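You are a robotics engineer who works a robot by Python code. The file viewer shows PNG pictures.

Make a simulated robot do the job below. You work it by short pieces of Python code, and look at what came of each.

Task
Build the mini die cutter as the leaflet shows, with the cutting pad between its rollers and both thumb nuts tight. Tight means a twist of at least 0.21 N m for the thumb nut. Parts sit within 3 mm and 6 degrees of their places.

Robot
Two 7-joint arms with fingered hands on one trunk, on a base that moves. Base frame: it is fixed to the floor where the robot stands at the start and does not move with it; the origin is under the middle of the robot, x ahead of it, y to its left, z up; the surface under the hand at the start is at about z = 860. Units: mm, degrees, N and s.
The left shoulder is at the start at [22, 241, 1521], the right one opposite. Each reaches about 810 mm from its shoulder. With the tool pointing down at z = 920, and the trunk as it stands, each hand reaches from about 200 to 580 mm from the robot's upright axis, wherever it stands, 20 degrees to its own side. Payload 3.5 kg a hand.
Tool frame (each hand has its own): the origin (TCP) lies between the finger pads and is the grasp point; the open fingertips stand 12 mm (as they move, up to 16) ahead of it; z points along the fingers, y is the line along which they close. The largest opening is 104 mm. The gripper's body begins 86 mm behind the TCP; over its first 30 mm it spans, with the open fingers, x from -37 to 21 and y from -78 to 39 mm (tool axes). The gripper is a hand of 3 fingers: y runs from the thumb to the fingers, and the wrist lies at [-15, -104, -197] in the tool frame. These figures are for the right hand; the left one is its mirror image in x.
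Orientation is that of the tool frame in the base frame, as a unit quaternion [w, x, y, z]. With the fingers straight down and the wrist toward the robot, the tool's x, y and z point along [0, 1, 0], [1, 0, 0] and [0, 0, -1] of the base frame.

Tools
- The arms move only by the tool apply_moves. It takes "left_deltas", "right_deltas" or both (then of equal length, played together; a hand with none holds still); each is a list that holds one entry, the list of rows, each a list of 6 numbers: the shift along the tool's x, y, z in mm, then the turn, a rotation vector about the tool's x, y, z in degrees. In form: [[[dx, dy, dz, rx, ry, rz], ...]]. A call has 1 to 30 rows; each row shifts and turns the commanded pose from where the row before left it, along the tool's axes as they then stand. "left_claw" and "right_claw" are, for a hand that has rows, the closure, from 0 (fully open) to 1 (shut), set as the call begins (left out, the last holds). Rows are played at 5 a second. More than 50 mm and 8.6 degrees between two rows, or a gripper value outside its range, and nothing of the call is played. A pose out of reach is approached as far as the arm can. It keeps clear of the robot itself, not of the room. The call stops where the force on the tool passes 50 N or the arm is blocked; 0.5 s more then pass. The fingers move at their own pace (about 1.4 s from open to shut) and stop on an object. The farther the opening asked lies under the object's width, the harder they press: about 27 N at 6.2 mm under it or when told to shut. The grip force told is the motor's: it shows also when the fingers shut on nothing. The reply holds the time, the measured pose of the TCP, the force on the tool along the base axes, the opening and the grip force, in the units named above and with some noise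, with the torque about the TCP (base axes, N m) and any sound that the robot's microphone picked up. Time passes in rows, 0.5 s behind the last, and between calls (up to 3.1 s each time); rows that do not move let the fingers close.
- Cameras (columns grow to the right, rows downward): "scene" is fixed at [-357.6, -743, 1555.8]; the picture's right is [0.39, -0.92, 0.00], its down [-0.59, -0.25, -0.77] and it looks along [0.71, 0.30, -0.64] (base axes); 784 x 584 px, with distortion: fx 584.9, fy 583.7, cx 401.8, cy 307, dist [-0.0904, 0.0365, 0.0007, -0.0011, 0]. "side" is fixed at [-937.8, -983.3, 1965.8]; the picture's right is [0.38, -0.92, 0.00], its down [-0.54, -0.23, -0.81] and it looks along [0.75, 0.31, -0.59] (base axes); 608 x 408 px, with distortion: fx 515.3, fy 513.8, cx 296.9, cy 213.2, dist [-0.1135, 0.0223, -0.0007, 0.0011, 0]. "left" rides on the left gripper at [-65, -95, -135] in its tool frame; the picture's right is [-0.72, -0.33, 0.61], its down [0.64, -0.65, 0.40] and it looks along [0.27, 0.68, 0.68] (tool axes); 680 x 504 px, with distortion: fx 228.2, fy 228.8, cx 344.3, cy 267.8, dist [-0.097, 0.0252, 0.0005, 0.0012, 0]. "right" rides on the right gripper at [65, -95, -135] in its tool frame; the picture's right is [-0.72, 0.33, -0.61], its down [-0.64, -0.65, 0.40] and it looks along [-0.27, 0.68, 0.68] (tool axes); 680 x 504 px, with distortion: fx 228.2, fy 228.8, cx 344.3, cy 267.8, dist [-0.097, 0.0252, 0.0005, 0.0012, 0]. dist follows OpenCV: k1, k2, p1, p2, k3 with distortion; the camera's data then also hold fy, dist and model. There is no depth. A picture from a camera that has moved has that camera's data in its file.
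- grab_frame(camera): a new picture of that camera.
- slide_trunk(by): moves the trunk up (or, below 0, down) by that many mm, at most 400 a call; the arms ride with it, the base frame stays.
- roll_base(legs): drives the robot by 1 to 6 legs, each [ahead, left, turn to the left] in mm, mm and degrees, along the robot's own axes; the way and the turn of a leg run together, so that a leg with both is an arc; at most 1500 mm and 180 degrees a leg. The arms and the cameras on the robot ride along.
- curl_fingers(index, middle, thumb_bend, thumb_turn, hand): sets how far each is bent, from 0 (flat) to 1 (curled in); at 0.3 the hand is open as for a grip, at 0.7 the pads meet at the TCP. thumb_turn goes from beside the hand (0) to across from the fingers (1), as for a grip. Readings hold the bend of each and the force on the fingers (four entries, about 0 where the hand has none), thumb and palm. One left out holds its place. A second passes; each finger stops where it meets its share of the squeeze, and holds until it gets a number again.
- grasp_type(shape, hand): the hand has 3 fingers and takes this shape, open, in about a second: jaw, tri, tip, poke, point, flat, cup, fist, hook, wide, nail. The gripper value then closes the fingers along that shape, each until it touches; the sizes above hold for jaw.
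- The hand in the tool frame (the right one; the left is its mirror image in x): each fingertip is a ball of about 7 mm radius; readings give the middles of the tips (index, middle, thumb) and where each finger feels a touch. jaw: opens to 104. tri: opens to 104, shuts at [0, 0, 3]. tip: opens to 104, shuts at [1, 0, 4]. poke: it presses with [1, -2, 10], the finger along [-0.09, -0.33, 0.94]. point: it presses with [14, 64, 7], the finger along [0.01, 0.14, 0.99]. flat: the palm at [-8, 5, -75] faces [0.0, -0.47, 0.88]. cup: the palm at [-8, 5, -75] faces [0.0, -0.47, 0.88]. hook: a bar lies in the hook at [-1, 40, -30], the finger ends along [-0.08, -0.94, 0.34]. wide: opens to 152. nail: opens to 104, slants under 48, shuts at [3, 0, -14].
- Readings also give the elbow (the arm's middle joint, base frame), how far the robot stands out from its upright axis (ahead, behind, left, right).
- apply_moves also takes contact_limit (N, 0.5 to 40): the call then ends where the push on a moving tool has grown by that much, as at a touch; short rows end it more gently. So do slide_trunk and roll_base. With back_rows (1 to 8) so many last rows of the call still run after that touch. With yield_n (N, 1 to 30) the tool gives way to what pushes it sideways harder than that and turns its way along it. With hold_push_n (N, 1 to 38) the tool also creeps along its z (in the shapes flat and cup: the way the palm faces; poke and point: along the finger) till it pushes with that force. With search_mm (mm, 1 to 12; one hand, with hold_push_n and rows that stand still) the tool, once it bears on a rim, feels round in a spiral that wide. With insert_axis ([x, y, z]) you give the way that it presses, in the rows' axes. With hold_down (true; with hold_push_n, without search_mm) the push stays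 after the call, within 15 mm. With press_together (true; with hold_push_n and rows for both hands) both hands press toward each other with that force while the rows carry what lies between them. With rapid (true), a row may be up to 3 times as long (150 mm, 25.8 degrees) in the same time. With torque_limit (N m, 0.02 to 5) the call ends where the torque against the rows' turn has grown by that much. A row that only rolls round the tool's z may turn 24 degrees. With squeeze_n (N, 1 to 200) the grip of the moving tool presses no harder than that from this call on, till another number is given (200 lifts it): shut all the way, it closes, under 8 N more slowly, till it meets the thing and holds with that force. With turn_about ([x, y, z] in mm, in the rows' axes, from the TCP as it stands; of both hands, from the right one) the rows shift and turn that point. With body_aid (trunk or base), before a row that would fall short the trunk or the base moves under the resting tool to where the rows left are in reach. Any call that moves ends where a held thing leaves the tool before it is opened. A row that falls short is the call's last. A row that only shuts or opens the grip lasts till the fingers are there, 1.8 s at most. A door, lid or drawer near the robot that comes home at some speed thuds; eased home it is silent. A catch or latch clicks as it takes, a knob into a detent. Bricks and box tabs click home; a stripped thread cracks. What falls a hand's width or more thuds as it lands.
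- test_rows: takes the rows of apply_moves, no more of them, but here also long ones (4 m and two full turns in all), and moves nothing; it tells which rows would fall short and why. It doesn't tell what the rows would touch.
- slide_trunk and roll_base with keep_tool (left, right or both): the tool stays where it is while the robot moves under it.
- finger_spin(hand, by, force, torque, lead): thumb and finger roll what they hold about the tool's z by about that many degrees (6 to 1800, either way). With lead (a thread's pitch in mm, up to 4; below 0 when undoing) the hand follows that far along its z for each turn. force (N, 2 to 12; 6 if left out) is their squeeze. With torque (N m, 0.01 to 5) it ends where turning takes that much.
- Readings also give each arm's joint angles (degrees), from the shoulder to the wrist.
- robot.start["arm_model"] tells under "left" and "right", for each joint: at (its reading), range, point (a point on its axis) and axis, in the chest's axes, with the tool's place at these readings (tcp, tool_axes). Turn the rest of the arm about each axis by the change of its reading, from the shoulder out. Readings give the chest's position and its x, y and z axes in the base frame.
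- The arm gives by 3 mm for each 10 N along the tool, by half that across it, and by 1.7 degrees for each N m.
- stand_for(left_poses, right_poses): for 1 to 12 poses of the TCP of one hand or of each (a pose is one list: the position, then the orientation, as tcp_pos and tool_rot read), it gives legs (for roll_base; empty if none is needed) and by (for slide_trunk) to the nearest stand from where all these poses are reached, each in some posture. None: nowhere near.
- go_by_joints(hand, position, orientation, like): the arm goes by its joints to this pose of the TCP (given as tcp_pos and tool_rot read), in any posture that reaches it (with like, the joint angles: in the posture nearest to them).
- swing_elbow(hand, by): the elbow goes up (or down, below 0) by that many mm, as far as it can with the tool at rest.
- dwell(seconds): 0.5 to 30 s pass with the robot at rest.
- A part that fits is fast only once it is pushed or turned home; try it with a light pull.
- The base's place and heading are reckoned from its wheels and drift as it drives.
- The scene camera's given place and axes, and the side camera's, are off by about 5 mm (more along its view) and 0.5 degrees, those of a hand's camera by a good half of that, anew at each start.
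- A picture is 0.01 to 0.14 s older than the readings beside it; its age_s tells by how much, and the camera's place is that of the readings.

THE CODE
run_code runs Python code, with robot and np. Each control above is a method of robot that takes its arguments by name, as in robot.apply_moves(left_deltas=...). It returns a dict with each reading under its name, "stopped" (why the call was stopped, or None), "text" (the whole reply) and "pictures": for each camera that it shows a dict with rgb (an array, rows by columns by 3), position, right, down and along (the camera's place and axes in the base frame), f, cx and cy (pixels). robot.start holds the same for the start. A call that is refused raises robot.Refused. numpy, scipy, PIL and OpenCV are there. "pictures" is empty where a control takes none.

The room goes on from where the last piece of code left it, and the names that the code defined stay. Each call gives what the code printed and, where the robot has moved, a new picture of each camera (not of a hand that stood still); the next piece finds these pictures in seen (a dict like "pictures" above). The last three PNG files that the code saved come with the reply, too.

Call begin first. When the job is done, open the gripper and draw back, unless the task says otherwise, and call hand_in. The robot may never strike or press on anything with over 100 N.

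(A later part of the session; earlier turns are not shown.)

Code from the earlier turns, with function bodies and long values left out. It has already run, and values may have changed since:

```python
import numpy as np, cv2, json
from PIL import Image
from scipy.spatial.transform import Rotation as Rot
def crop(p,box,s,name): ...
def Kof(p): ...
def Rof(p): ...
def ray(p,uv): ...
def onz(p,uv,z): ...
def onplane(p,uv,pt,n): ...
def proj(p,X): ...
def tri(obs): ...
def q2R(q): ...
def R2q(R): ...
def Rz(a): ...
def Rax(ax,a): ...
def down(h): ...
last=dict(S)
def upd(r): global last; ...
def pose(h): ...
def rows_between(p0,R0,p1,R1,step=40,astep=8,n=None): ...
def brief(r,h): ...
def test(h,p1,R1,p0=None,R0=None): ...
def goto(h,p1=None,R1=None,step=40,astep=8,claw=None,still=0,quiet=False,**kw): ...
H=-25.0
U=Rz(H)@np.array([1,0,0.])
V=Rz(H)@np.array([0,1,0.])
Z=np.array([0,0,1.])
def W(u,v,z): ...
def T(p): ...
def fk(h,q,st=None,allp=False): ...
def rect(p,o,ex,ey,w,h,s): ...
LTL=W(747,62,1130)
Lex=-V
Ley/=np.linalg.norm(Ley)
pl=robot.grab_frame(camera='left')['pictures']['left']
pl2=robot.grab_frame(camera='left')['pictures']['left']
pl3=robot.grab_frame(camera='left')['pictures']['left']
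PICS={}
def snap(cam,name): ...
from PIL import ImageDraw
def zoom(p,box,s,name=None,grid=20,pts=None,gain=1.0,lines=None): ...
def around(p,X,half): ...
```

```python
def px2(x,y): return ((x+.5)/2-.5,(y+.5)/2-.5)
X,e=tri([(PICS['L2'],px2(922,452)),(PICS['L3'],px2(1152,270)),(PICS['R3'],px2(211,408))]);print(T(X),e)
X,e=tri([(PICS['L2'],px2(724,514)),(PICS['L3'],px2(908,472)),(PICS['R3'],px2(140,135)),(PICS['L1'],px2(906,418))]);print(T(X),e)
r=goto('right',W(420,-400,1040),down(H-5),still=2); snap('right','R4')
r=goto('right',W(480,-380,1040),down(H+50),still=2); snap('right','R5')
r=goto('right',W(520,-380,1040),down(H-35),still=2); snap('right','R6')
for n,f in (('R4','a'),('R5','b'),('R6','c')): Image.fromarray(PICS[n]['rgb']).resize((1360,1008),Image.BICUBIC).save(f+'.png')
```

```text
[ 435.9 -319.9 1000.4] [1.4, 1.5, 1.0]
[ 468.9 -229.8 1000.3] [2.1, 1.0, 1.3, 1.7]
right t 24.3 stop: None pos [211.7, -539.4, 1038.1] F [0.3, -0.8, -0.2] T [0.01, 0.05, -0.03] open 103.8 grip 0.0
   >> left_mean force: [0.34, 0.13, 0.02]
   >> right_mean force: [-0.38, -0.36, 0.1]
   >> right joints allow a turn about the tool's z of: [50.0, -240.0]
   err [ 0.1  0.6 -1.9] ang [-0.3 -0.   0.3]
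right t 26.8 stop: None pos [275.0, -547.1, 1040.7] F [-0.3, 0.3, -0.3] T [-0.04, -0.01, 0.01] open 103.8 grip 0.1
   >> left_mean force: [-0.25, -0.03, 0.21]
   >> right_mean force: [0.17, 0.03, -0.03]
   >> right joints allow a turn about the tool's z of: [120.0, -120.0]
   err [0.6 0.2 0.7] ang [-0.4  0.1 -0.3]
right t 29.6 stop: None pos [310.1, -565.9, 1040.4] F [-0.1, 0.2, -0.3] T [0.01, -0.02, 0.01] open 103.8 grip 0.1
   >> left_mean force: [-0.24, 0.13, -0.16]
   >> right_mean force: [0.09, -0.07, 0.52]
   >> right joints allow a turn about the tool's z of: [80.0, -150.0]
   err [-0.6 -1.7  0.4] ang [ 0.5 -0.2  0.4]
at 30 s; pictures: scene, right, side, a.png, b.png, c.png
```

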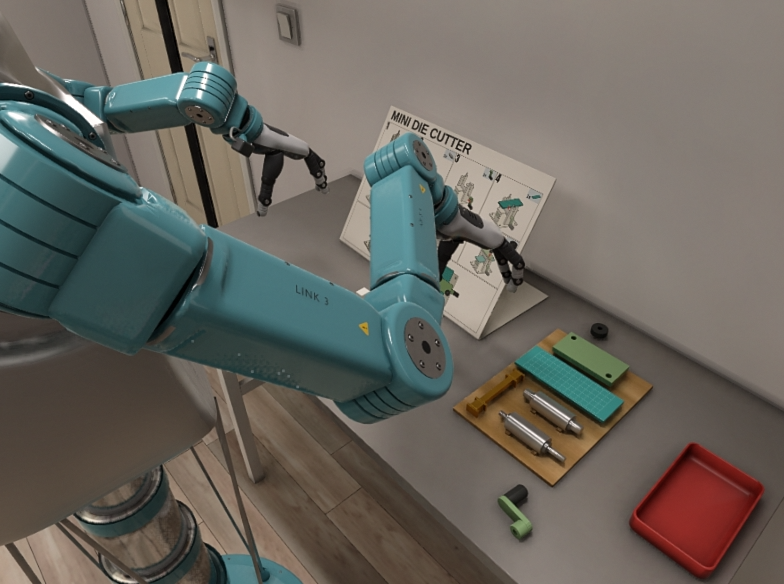

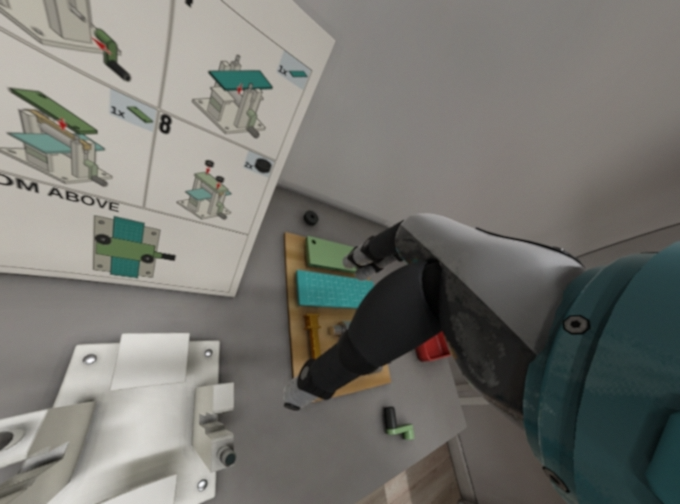

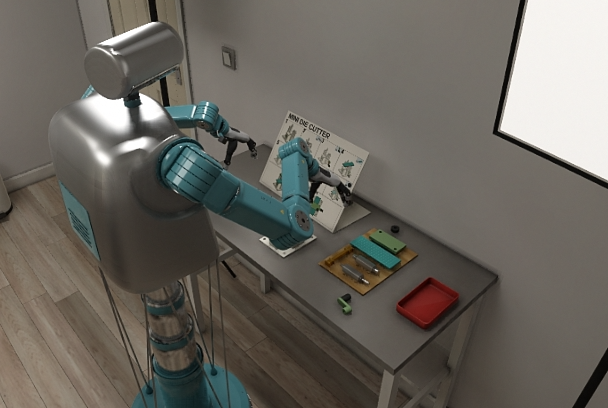

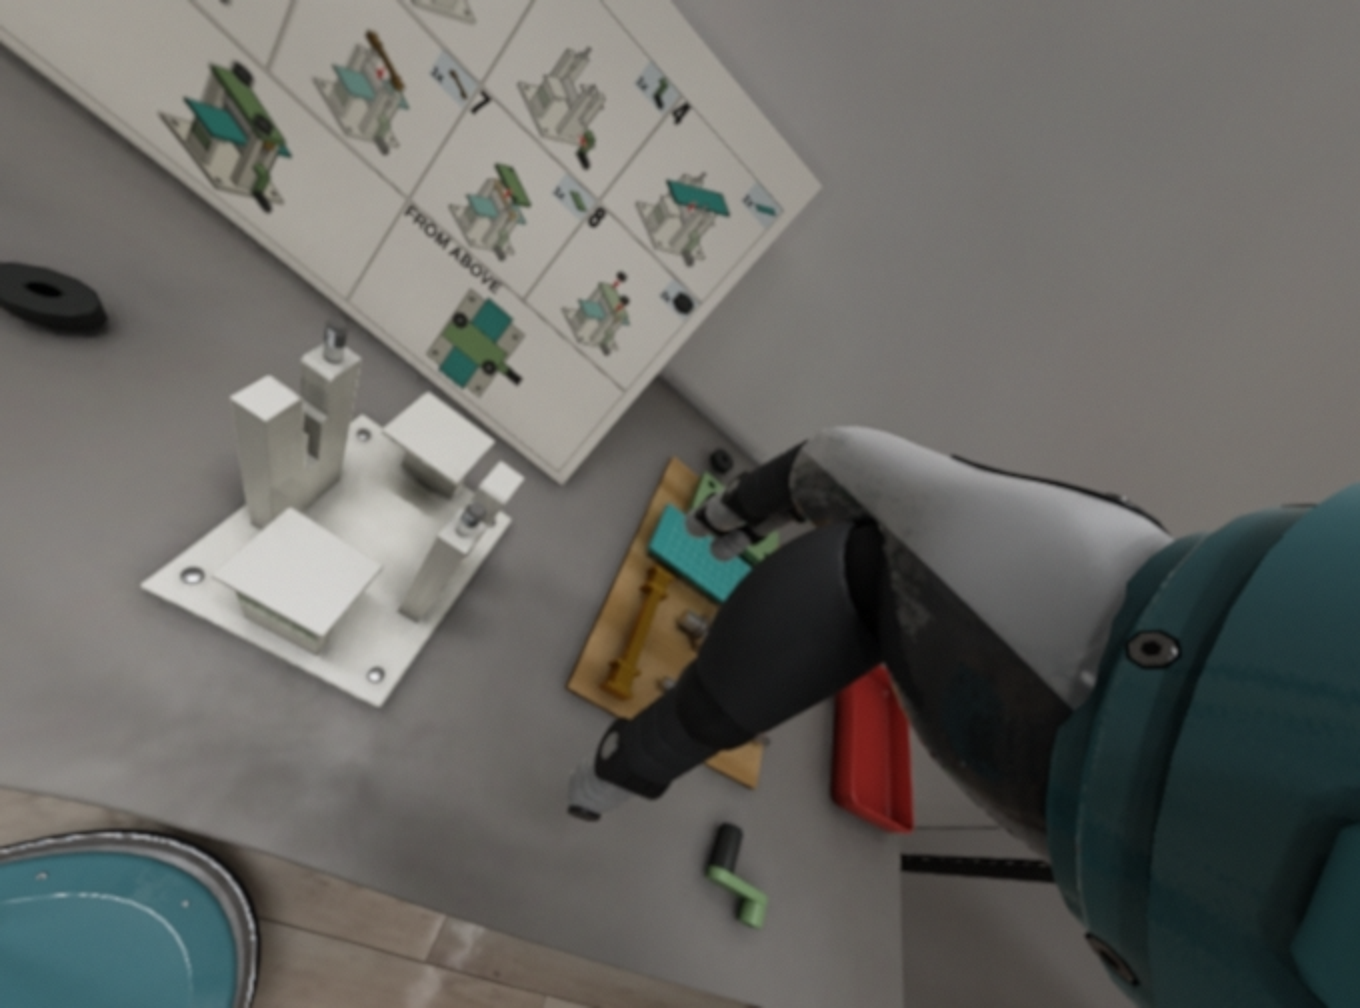

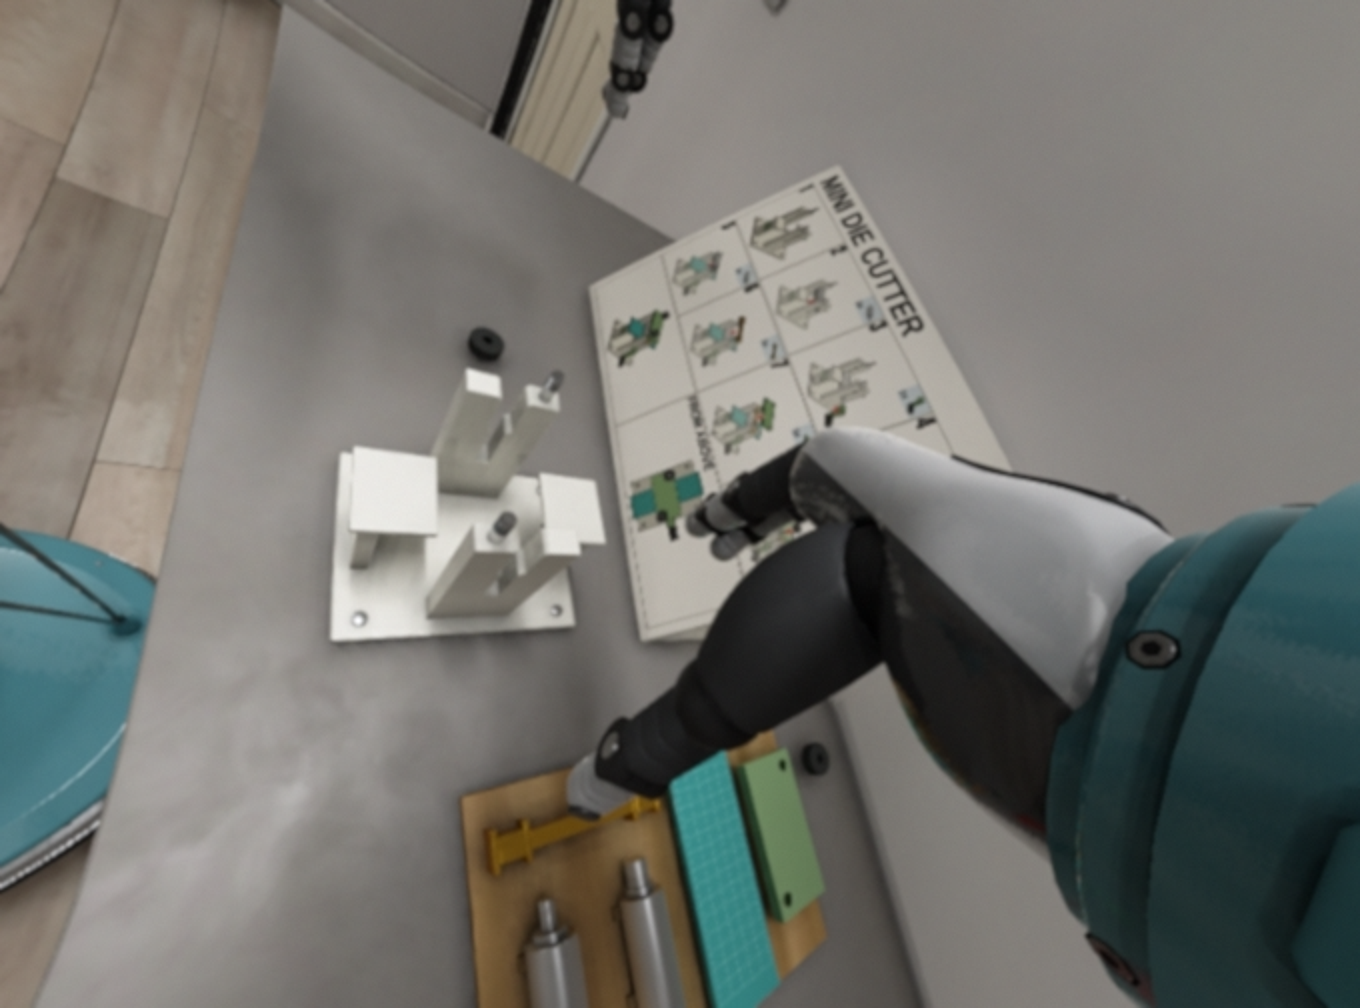

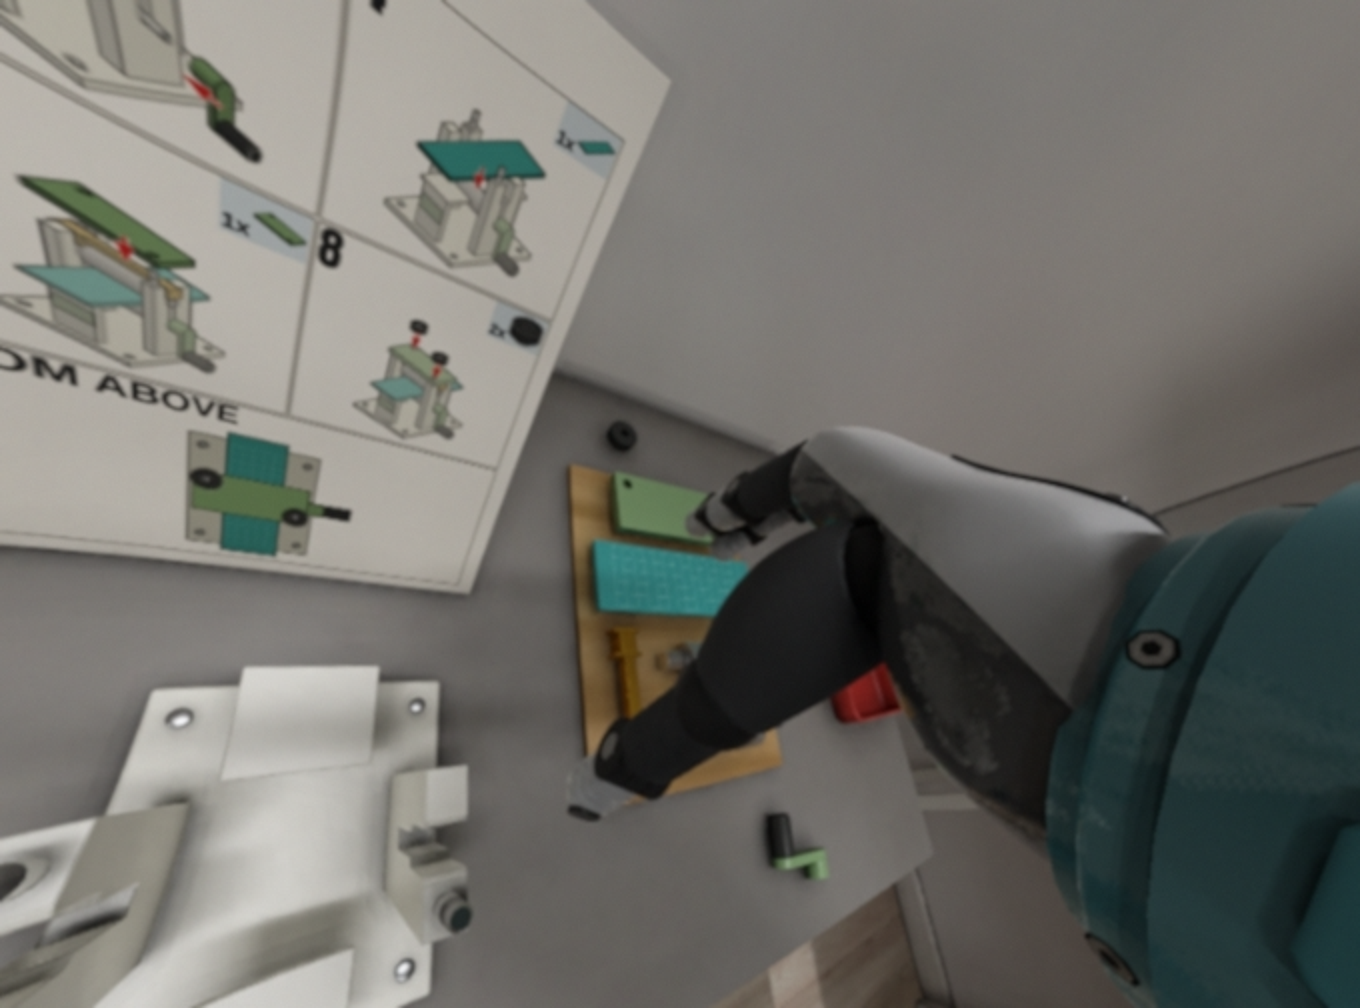

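```python
from scipy.optimize import least_squares
from scipy.sparse import lil_matrix
MAN={
'L1':dict(sFL=(1057,698),sBL=(921,507),sBR=(1085,408),f1=(1152,665),f2=(1070,569),f3=(1206,498),r1=(972,459),r2=(926,408),r3=(1014,350),r4=(1074,398),bBL=(1033,182),hBL=(1122,102),nL=(749,660)),
'L2':dict(sFL=(868,702),sFR=(1029,626),f1=(886,682),f2=(848,611),f3=(930,568),f4=(973,636),r1=(803,524),r2=(781,481),r3=(841,440),r4=(873,481),bBL=(907,270),bFL=(1159,457),hBL=(958,222),hFR=(1105,143)),
'L3':dict(sFL=(1133,682),sBL=(896,565),f1=(1229,597),f2=(1092,551),f3=(1158,451),f4=(1317,481),bBL=(833,296),bFL=(1219,306),hBL=(865,241),hFR=(951,160)),
'R1':dict(bFL=(85,277),bBL=(509,191),bFR=(488,580),bBR=(678,358),hBL=(546,213),hFR=(617,314)),
'R2':dict(bBL=(425,325),bBR=(649,519),hBL=(469,365),hFR=(562,501)),
'R3':dict(sFR=(130,650),sBR=(408,513),r1=(269,349),r2=(358,332),r3=(415,403),bFL=(417,751),bFR=(658,996),f4=(148,492)),
'R4':dict(sFL=(192,575),sFR=(376,675),sBL=(363,435),f1=(214,574),f2=(289,510),f3=(382,569),f4=(320,639),r1=(384,433),r2=(428,392),r3=(494,441),r4=(457,485),bFL=(568,686),bBL=(673,457),bFR=(756,787),nL=(43,289)),
'R5':dict(sFR=(359,619),sBR=(556,610),f1=(354,447),f2=(436,458),f3=(438,534),f4=(351,530),bFL=(461,798),bBR=(828,938),hBL=(782,765),hFR=(788,899),nL=(487,340)),
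'R6':dict(sBL=(179,718),sBR=(417,707),sFR=(404,969),r1=(222,779),r2=(243,667),r3=(379,666),r4=(371,763),bBL=(569,465),bFR=(781,767),hBL=(628,484)),
}
del MAN['R3']['f4']; MAN['R3']['f3']=(148,492)
for n,p in (('La',pl),('Lb',pl2),('Lc',pl3)):
    PICS[n]=dict(p); PICS[n]['cam']='left'
# hand masks (static pixels)
def handmask(cam):
    m=np.ones((504,680),'u1')
    poly=np.array([(0,235),(110,255),(200,222),(275,205),(350,250),(350,285),(325,290),(410,385),(405,415),(250,345),(175,430),(130,504),(0,504)])
    if cam=='right': poly=np.array([(688-x,y) for x,y in poly])
    cv2.fillPoly(m,[poly.astype('i4')],0); return cv2.erode(m,np.ones((9,9),'u1'))
def leafrect(p,s=1.5):
    a=rect(p,LTL,Lex,Ley,420,305,s); q=dict(p); q['rgb']=handmask(p['cam'])*255; m=rect(q,LTL,Lex,Ley,420,305,s)>200
    return cv2.GaussianBlur(cv2.cvtColor(a,cv2.COLOR_RGB2GRAY),(0,0),1.3),m
names=[n for n in PICS if n not in('R1','R2')]
LR={n:leafrect(PICS[n]) for n in names}
OBS=[] # (pic, pt, u, v)
for n,d in MAN.items():
    for k,q in d.items(): OBS.append((n,k)+px2(*q))
s=1.5;hw=18;sr=16
for ref,xr in (('L1',(0,300)),('Lb',(300,420))):
    g,m=LR[ref]
    mm=cv2.erode(m.astype('u1'),np.ones((2*hw+3,2*hw+3),'u1'),borderValue=0); mm[:,:int(xr[0]*s)]=0; mm[:,int(xr[1]*s):]=0
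    mm[:hw+sr+1]=0;mm[-hw-sr-1:]=0;mm[:,:hw+sr+1]=0;mm[:,-hw-sr-1:]=0
    cs=cv2.goodFeaturesToTrack(g,40,0.03,30,mask=mm,blockSize=9)[:,0].astype(int)
    for j,(x,y) in enumerate(cs):
        tp=g[y-hw:y+hw+1,x-hw:x+hw+1]; ob=[]
        for n in names:
            g2,m2=LR[n]
            res=cv2.matchTemplate(g2[y-hw-sr:y+hw+sr+1,x-hw-sr:x+hw+sr+1],tp,cv2.TM_CCOEFF_NORMED)
            iy,ix=np.unravel_index(res.argmax(),res.shape)
            if res.max()<0.85 or min(ix,iy)<1 or max(ix,iy)>2*sr-1: continue
            if not m2[y+iy-sr-hw:y+iy-sr+hw+1,x+ix-sr-hw:x+ix-sr+hw+1].all(): continue
            dx=.5*(res[iy,ix-1]-res[iy,ix+1])/(res[iy,ix-1]-2*res[iy,ix]+res[iy,ix+1]);dy=.5*(res[iy-1,ix]-res[iy+1,ix])/(res[iy-1,ix]-2*res[iy,ix]+res[iy+1,ix])
            uv=proj(PICS[n],LTL+Lex*(x+ix-sr+dx)/s+Ley*(y+iy-sr+dy)/s)[0]; ob.append((n,f'{ref}_{j}',uv[0],uv[1]))
        if len(ob)>=3: OBS+=ob
from collections import Counter
print(Counter(o[0] for o in OBS))
def adj(p,x):
    q=dict(p); R=Rof(p).T  # cam->world
    q['position']=np.array(p['position'])+R@x[:3]; R2=R@Rot.from_rotvec(np.radians(x[3:6])).as_matrix()
    q['right'],q['down'],q['along']=R2.T; return q
def BA(OBS,sp=0.4,sa=0.1):
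    pn=sorted({o[0] for o in OBS}); kn=sorted({o[1] for o in OBS})
    X0=np.array([tri([(PICS[o[0]],o[2:]) for o in OBS if o[1]==k])[0] for k in kn])
    ci={'left':0,'right':6}
    idx={n:[i for i,o in enumerate(OBS) if o[0]==n] for n in pn}; ki=np.array([kn.index(o[1]) for o in OBS]); uv=np.array([o[2:] for o in OBS])
    n0=12+6*len(pn)
    def f(x):
        X=x[n0:].reshape(-1,3); r=np.zeros((len(OBS),2))
        for j,n in enumerate(pn):
            c=ci[PICS[n]['cam']]; q=adj(adj(PICS[n],x[c:c+6]),x[12+6*j:18+6*j]); r[idx[n]]=proj(q,X[ki[idx[n]]])-uv[idx[n]]
        return np.r_[r.ravel()/0.4,x[:12]/np.tile([2.5,2.5,2.5,.35,.35,.35],2),x[12:n0]/np.tile([sp]*3+[sa]*3,len(pn))]
    x0=np.r_[np.zeros(n0),X0.ravel()]
    r=least_squares(f,x0,loss='soft_l1',f_scale=2,max_nfev=25)
    x=r.x; cov=np.linalg.inv(r.jac.T@r.jac)
    res=f(x)[:2*len(OBS)].reshape(-1,2)*.4
    print('rms px',np.sqrt((res**2).mean()),'before',np.sqrt((f(x0)[:2*len(OBS)]**2).mean())*.4)
    print('mount',np.round(x[:12],2).tolist()); print('sd',np.round(np.sqrt(np.diag(cov))[:12],2).tolist())
    for j,n in enumerate(pn): print(n,np.round(x[12+6*j:18+6*j],2).tolist())
    for o,e in zip(OBS,res):
        if np.hypot(*e)>1.5: print('outlier',o[:2],e)
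    return {'left':x[:6],'right':x[6:12]},{n:x[12+6*j:18+6*j] for j,n in enumerate(pn)},dict(zip(kn,x[n0:].reshape(-1,3)))
MOUNT,DP,PT=BA(OBS)
for k,v in PT.items():
    if '_' not in k: print(k,T(v))
```

```text
Counter({'L1': 67, 'L2': 61, 'R4': 53, 'Lb': 47, 'R3': 45, 'R5': 42, 'L3': 40, 'Lc': 38, 'R6': 34, 'La': 15, 'R1': 6, 'R2': 4})
rms px 0.22658385855024143 before 1.2388920895132571
mount [-0.41, -0.73, 0.6, -0.12, 0.02, 0.12, 1.35, 0.17, 1.55, 0.34, 0.15, -0.04]
sd [1.18, 0.89, 1.3, 0.1, 0.09, 0.09, 1.19, 0.9, 1.31, 0.09, 0.1, 0.09]
L1 [0.54, -0.02, 0.19, -0.11, -0.02, 0.02]
L2 [-0.84, -0.1, -0.01, 0.08, -0.06, -0.02]
L3 [0.31, 0.5, 0.22, -0.09, 0.06, 0.03]
La [-0.07, 0.01, -0.97, 0.08, 0.02, -0.0]
Lb [0.16, -0.1, -0.51, -0.01, 0.05, -0.03]
Lc [-0.28, -0.25, 1.23, 0.02, -0.05, 0.01]
R1 [0.09, 0.02, 0.09, 0.02, 0.08, -0.1]
R2 [0.1, 0.1, 0.01, -0.04, 0.03, -0.01]
R3 [0.17, -0.04, -0.69, 0.02, 0.05, 0.06]
R4 [0.56, 0.0, 1.19, -0.04, 0.03, 0.05]
R5 [-0.67, -0.25, 0.08, 0.04, -0.13, 0.1]
R6 [-0.28, 0.17, -0.3, 0.01, -0.07, -0.13]
outlier ('L2', 'f1') [-2.3 -0.8]
outlier ('L3', 'f3') [-2.8  0.1]
bBL [ 712.8 -426.9  866.2]
bBR [ 714.9 -615.6  867.7]
bFL [ 444.8 -431.2  865.2]
bFR [ 448.  -619.4  866.5]
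f1 [ 382.7 -251.7  931.9]
f2 [ 421.8 -251.   932.3]
f3 [ 422.8 -298.3  932.2]
f4 [ 382.6 -298.5  932.6]
hBL [ 692.4 -470.9  888. ]
hFR [ 661.2 -561.8  887.1]
nL [474.5 -83.2 876. ]
r1 [ 485.7 -250.2  932. ]
r2 [ 525.6 -248.8  932.6]
r3 [ 526.1 -296.1  933.5]
r4 [ 486.3 -297.4  930.9]
sBL [ 515.3 -222.6  867.6]
sBR [ 516.1 -323.   869.4]
sFL [ 391.3 -225.   868.8]
sFR [ 392.9 -324.8  868.5]
at 30 s; pictures: none, as the robot has not moved
```

```python
def C(n):
    p=PICS[n] if isinstance(n,str) else n
    q=adj(p,MOUNT[p['cam']])
    if isinstance(n,str) and n in DP: q=adj(q,DP[n])
    return q
FH=H+1.0; FA=Rz(FH)@np.array([1,0,0.]); FB=Rz(FH)@np.array([0,1,0.]); FO=W(453.9,-273.9,0)
def F(a,b,z): return FO+FA*a+FB*b+Z*z
def TF(p): p=np.array(p)-FO; return np.array([p@FA,p@FB,p[2]])
def t2(**kw):
    X,e=tri([(C(n),px2(*q)) for n,q in kw.items()]); print(TF(X),T(X),e); return X
t2(L1=(1124,294),L3=(1007,325),R3=(299,408),R6=(426,769))
t2(L1=(1173,265),L3=(1020,298),R3=(349,395),R6=(467,766)) 
t2(L1=(1225,285),L3=(1073,301),R3=(372,423),R6=(467,819))
t2(L1=(1175,318),L3=(1058,329),R3=(321,440),R6=(428,824))
def ortho(p,o,ex,ey,xr,yr,s,grid=10,gain=1):
    # image x along ex from xr[0]..xr[1]; image up is +ey
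    a=rect(p,np.array(o)+ex*xr[0]+ey*yr[1],ex*np.sign(xr[1]-xr[0]),-ey,abs(xr[1]-xr[0]),yr[1]-yr[0],s)
    if gain!=1: a=(255*(a/255.)**(1/gain)).astype('u1')
    im=Image.fromarray(a); d=ImageDraw.Draw(im)
    xs=[x for x in range(int(min(xr)),int(max(xr))+1) if x%grid==0]; ys=[y for y in range(int(yr[0]),int(yr[1])+1) if y%grid==0]
    for x in xs:
        X=abs(x-xr[0])*s; d.text((X-8,0),str(x),fill='red')
        for y in ys:
            Y=(yr[1]-y)*s; d.line([X-2,Y,X+2,Y],fill='red'); d.line([X,Y-2,X,Y+2],fill='red')
    for y in ys: d.text((0,(yr[1]-y)*s-5),str(y),fill='red')
    return im
def cat(ims,name,cols=None):
    cols=cols or len(ims); w=max(i.width for i in ims); h=max(i.height for i in ims); rows=-(-len(ims)//cols)
    o=Image.new('RGB',(w*cols+4*(cols-1),h*rows+4*(rows-1)))
    for k,i in enumerate(ims): o.paste(i,((k%cols)*(w+4),(k//cols)*(h+4)))
    o.save(name)
```

```text
[ 21.3 -36.6 980.1] [ 475.9 -310.1  980.1] [4.1, 3.4, 12.3, 5.3]
[ 22.7 -46.8 987.1] [ 477.4 -320.3  987.1] [2.1, 1.4, 3.4, 4.5]
[ 11.9 -52.8 980.8] [ 466.7 -326.5  980.8] [3.4, 4.8, 11.6, 4.0]
[ 10.3 -43.6 971.4] [ 465.  -317.3  971.4] [2.4, 1.0, 3.1, 3.9]
at 30 s; pictures: none, as the robot has not moved
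```

```python
X=t2(L1=(1124,294),L3=(1007,325),R3=(349,395),R6=(426,769))
X=t2(L1=(1173,265),L3=(1020,298),R3=(372,423),R6=(467,766)) 
X=t2(L1=(1225,285),L3=(1073,301),R3=(321,440),R6=(467,819))
X=t2(L1=(1175,318),L3=(1058,329),R3=(299,408),R6=(428,824))
zt=X[2]
cat([ortho(C(n),F(0,0,zt),-FB,FA,(-65,65),(-35,35),5) for n in ('L1','L2','L3','R3','R4','R5')],'a.png',2)
```

```text
[ 26.1 -38.1 979.3] [ 480.6 -311.6  979.3] [0.9, 0.4, 0.8, 0.5]
[ 25.8 -51.8 980. ] [ 480.6 -325.2  980. ] [0.3, 0.8, 0.7, 0.1]
[  7.8 -51.7 979.7] [ 462.6 -325.5  979.7] [0.7, 0.6, 0.3, 0.3]
[  8.  -38.7 979.1] [ 462.6 -312.5  979.1] [0.1, 1.1, 0.7, 0.8]
at 30 s; pictures: a.png
```

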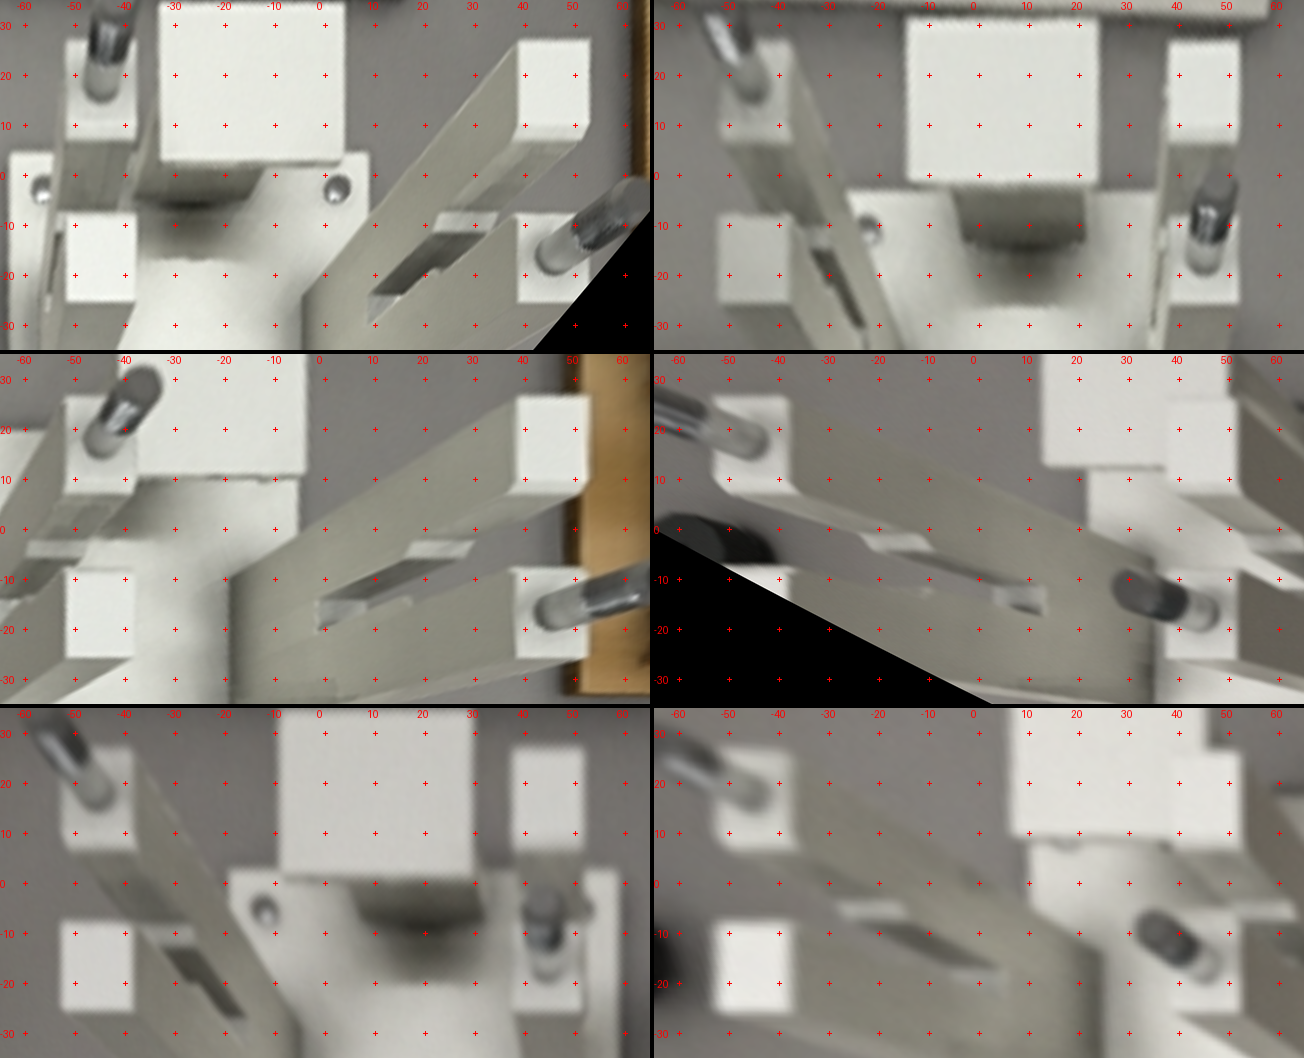

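```python
cat([ortho(C('L1'),F(0,-38.3,0),FA,Z,(-35,35),(860,1005),6),ortho(C('L3'),F(0,-38.3,0),FA,Z,(-35,35),(860,1005),6),ortho(C('R3'),F(0,38,0),FA,Z,(-35,35),(860,1005),6)],'a.png')
cat([ortho(C(n),W(0,0,886),-V,U,(420,630),(440,730),3.2,grid=20) for n in ('R1','R2')],'b.png')
cat([zoom(PICS['R1'],(30,80,350,300),4)],'c.png')
```

```text
at 30 s; pictures: a.png, b.png, c.png
```

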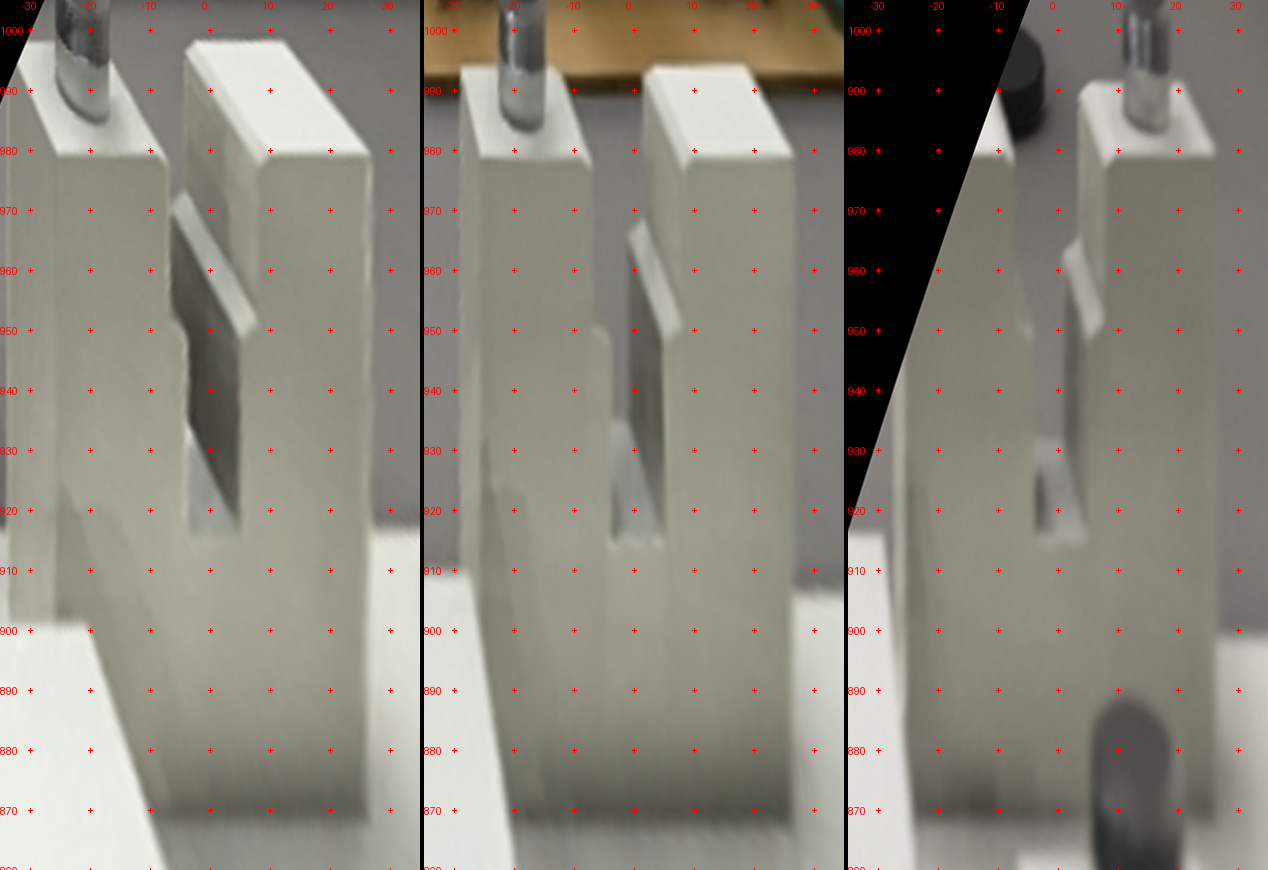

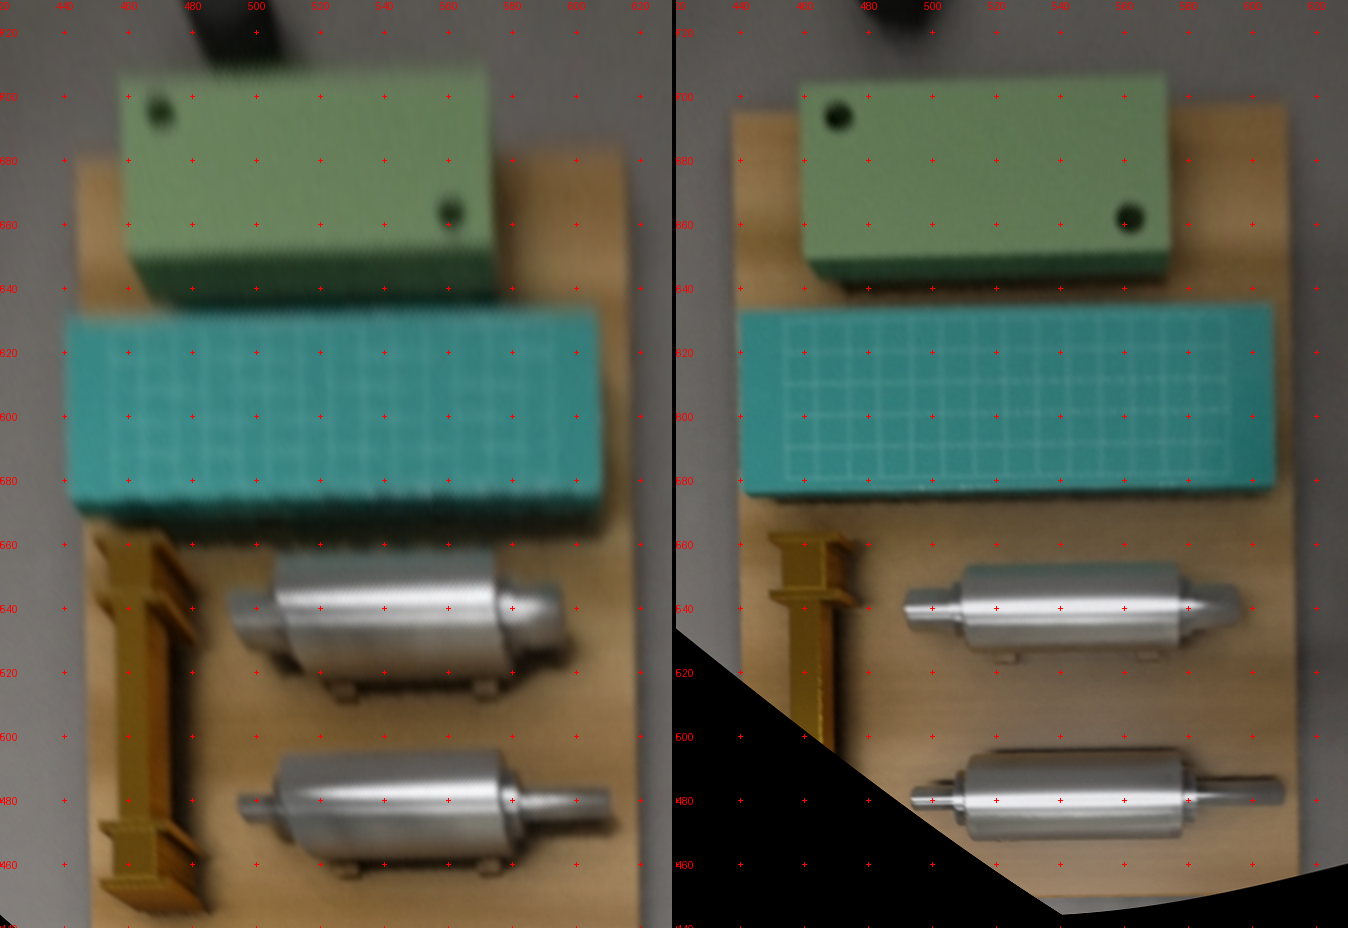

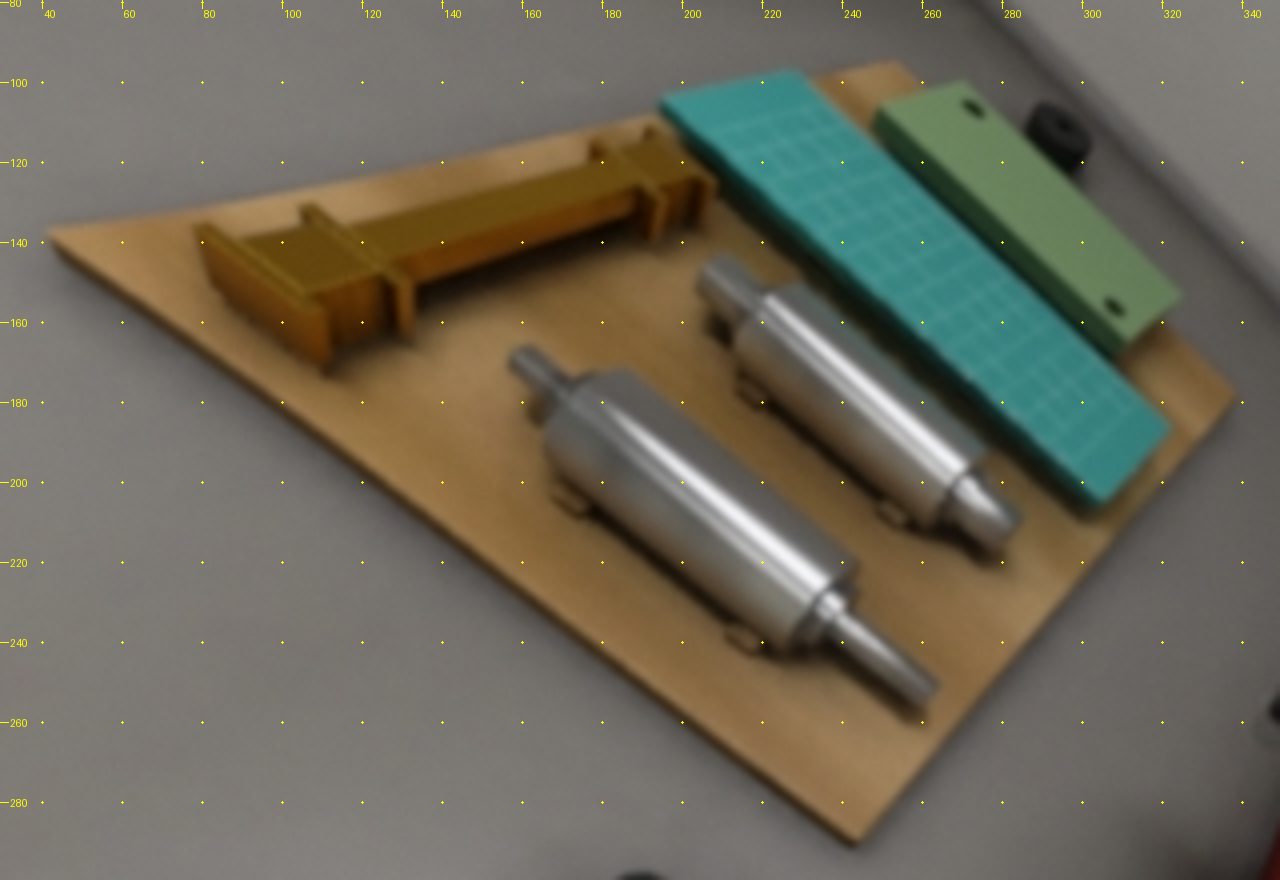

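```python
FO=F(0.5,0,0)
def cyl_lines(p,c,ax,segs,circ=True):
    ax=np.array(ax,float);ax/=np.linalg.norm(ax); L=[]
    for s0,s1,rad in segs:
        d=np.array(p['position'])-c; d-=ax*(d@ax); D=np.linalg.norm(d); d/=D; e=np.cross(ax,d)
        ca=rad/D; sa=np.sqrt(1-ca*ca)
        for sg in (1,-1): L.append(proj(p,[c+ax*s+rad*(d*ca+sg*e*sa) for s in np.linspace(s0,s1,6)]))
        if circ:
            for s in (s0,s1): L.append(proj(p,[c+ax*s+rad*(d*np.cos(t)+e*np.sin(t)) for t in np.linspace(-np.arccos(ca),np.arccos(ca),14)]))
    return L
def ov(p,L,s=None,pad=12,size=640,gain=1):
    A=np.vstack(L); lo=np.maximum(A.min(0)-pad,0); hi=np.minimum(A.max(0)+pad,p['rgb'].shape[1::-1])
    s=s or size/max(hi-lo)
    return zoom(p,(lo[0],lo[1],hi[0],hi[1]),s,grid=0,lines=L,gain=gain)
LOW=[(-34,34,13),(34,37.5,8),(-37.5,-34,8),(37.5,52,4),(-66,-37.5,4)]
UPP=[(-34,34,13),(34,37.5,9),(-37.5,-34,9),(37.5,52,7),(-52,-37.5,7)]
cL=W(481.4,-544.3,880.5);cU=W(540.8,-543.5,880.5)
cat([ov(C(n),cyl_lines(C(n),cL,FB,LOW)+cyl_lines(C(n),cU,FB,UPP)) for n in ('R1','R2','R5','L3')],'a.png',2)
```

```text
at 30 s; pictures: a.png
```

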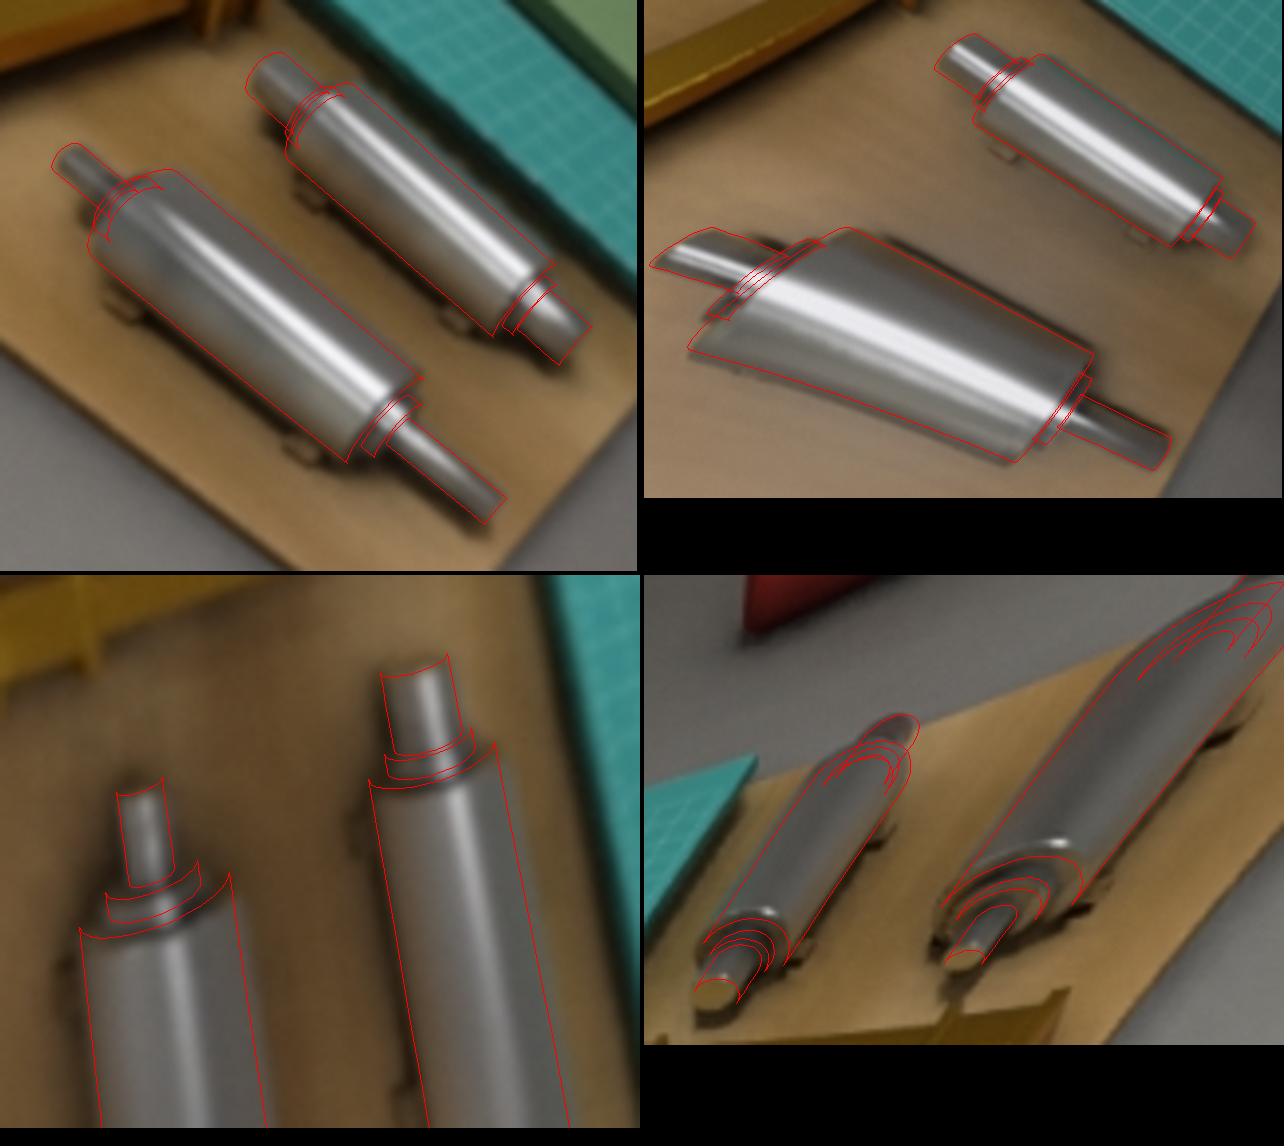

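```python
r=goto('right',cL+Z*150,down(FH))
r=goto('right',cL+Z*45,down(FH),claw=0.58,still=3)
print(r['right_fingertips'],r['right_bend'],r['right_joint angles'])
for i in range(5):
    r=upd(robot.dwell(seconds=0.5)); print(r['right_tcp_pos'],r['right_tool_rot'],r['right_mean force'],r['right_ft_torque'],r['chest position'])
p=snap('right','R7'); print(p['position'],pose('right'))
```

```text
right t 31.2 stop: None pos [206.5, -694.8, 1030.0] F [0.9, -0.4, 0.9] T [-0.02, 0.01, 0.01] open 103.8 grip 0.0
   >> right joints allow a turn about the tool's z of: [150.0, -150.0]
   err [ 0.2  2.  -0.5] ang [-0.2  0.  -0.2]
right t 32.8 stop: None pos [205.7, -696.6, 926.3] F [0.3, -0.1, 0.3] T [-0.01, 0.04, 0.01] open 42.2 grip 0.0
   >> left_mean force: [0.13, -0.06, 0.1]
   >> right_mean force: [-0.12, -0.03, -0.02]
   >> right joints allow a turn about the tool's z of: [130.0, -100.0]
   err [-0.6  0.2  0.8] ang [-0.2 -0.1  0.2]
[[6.1, 26.2, 2.6], [-10.3, 27.7, 2.7], [-0.4, -25.7, 1.4]] [0.56, 0.54, 0.54, 1.0] [23.6, 46.1, -43.8, 91.1, 26.0, -48.6, 39.3]
[205.7, -696.7, 926.3] [0.002, 0.838, 0.546, 0.0] [-0.16, 0.23, -0.08] [-0.01, 0.01, -0.01] [-91.4, -214.9, 1390.5]
[205.8, -696.7, 926.3] [0.002, 0.838, 0.546, 0.0] [-0.14, 0.08, 0.27] [0.02, 0.04, 0.01] [-91.4, -214.9, 1390.5]
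[205.8, -696.6, 926.3] [0.002, 0.838, 0.546, 0.0] [-0.03, 0.07, 0.41] [0.01, 0.03, -0.03] [-91.4, -214.9, 1390.5]
[205.8, -696.6, 926.3] [0.002, 0.838, 0.546, 0.0] [-0.23, -0.06, 0.29] [0.05, 0.0, 0.02] [-91.4, -214.9, 1390.5]
[205.8, -696.6, 926.3] [0.002, 0.838, 0.546, 0.0] [-0.01, -0.06, 0.03] [0.02, -0.02, -0.01] [-91.4, -214.9, 1390.5]
[ 144.2 -599.3 1060.1] (array([ 205.8, -696.6,  926.3]), array([[ 0.4,  0.9,  0. ],
       [ 0.9, -0.4, -0. ],
       [-0. ,  0. , -1. ]]))
at 35 s; pictures: scene, right, side
```

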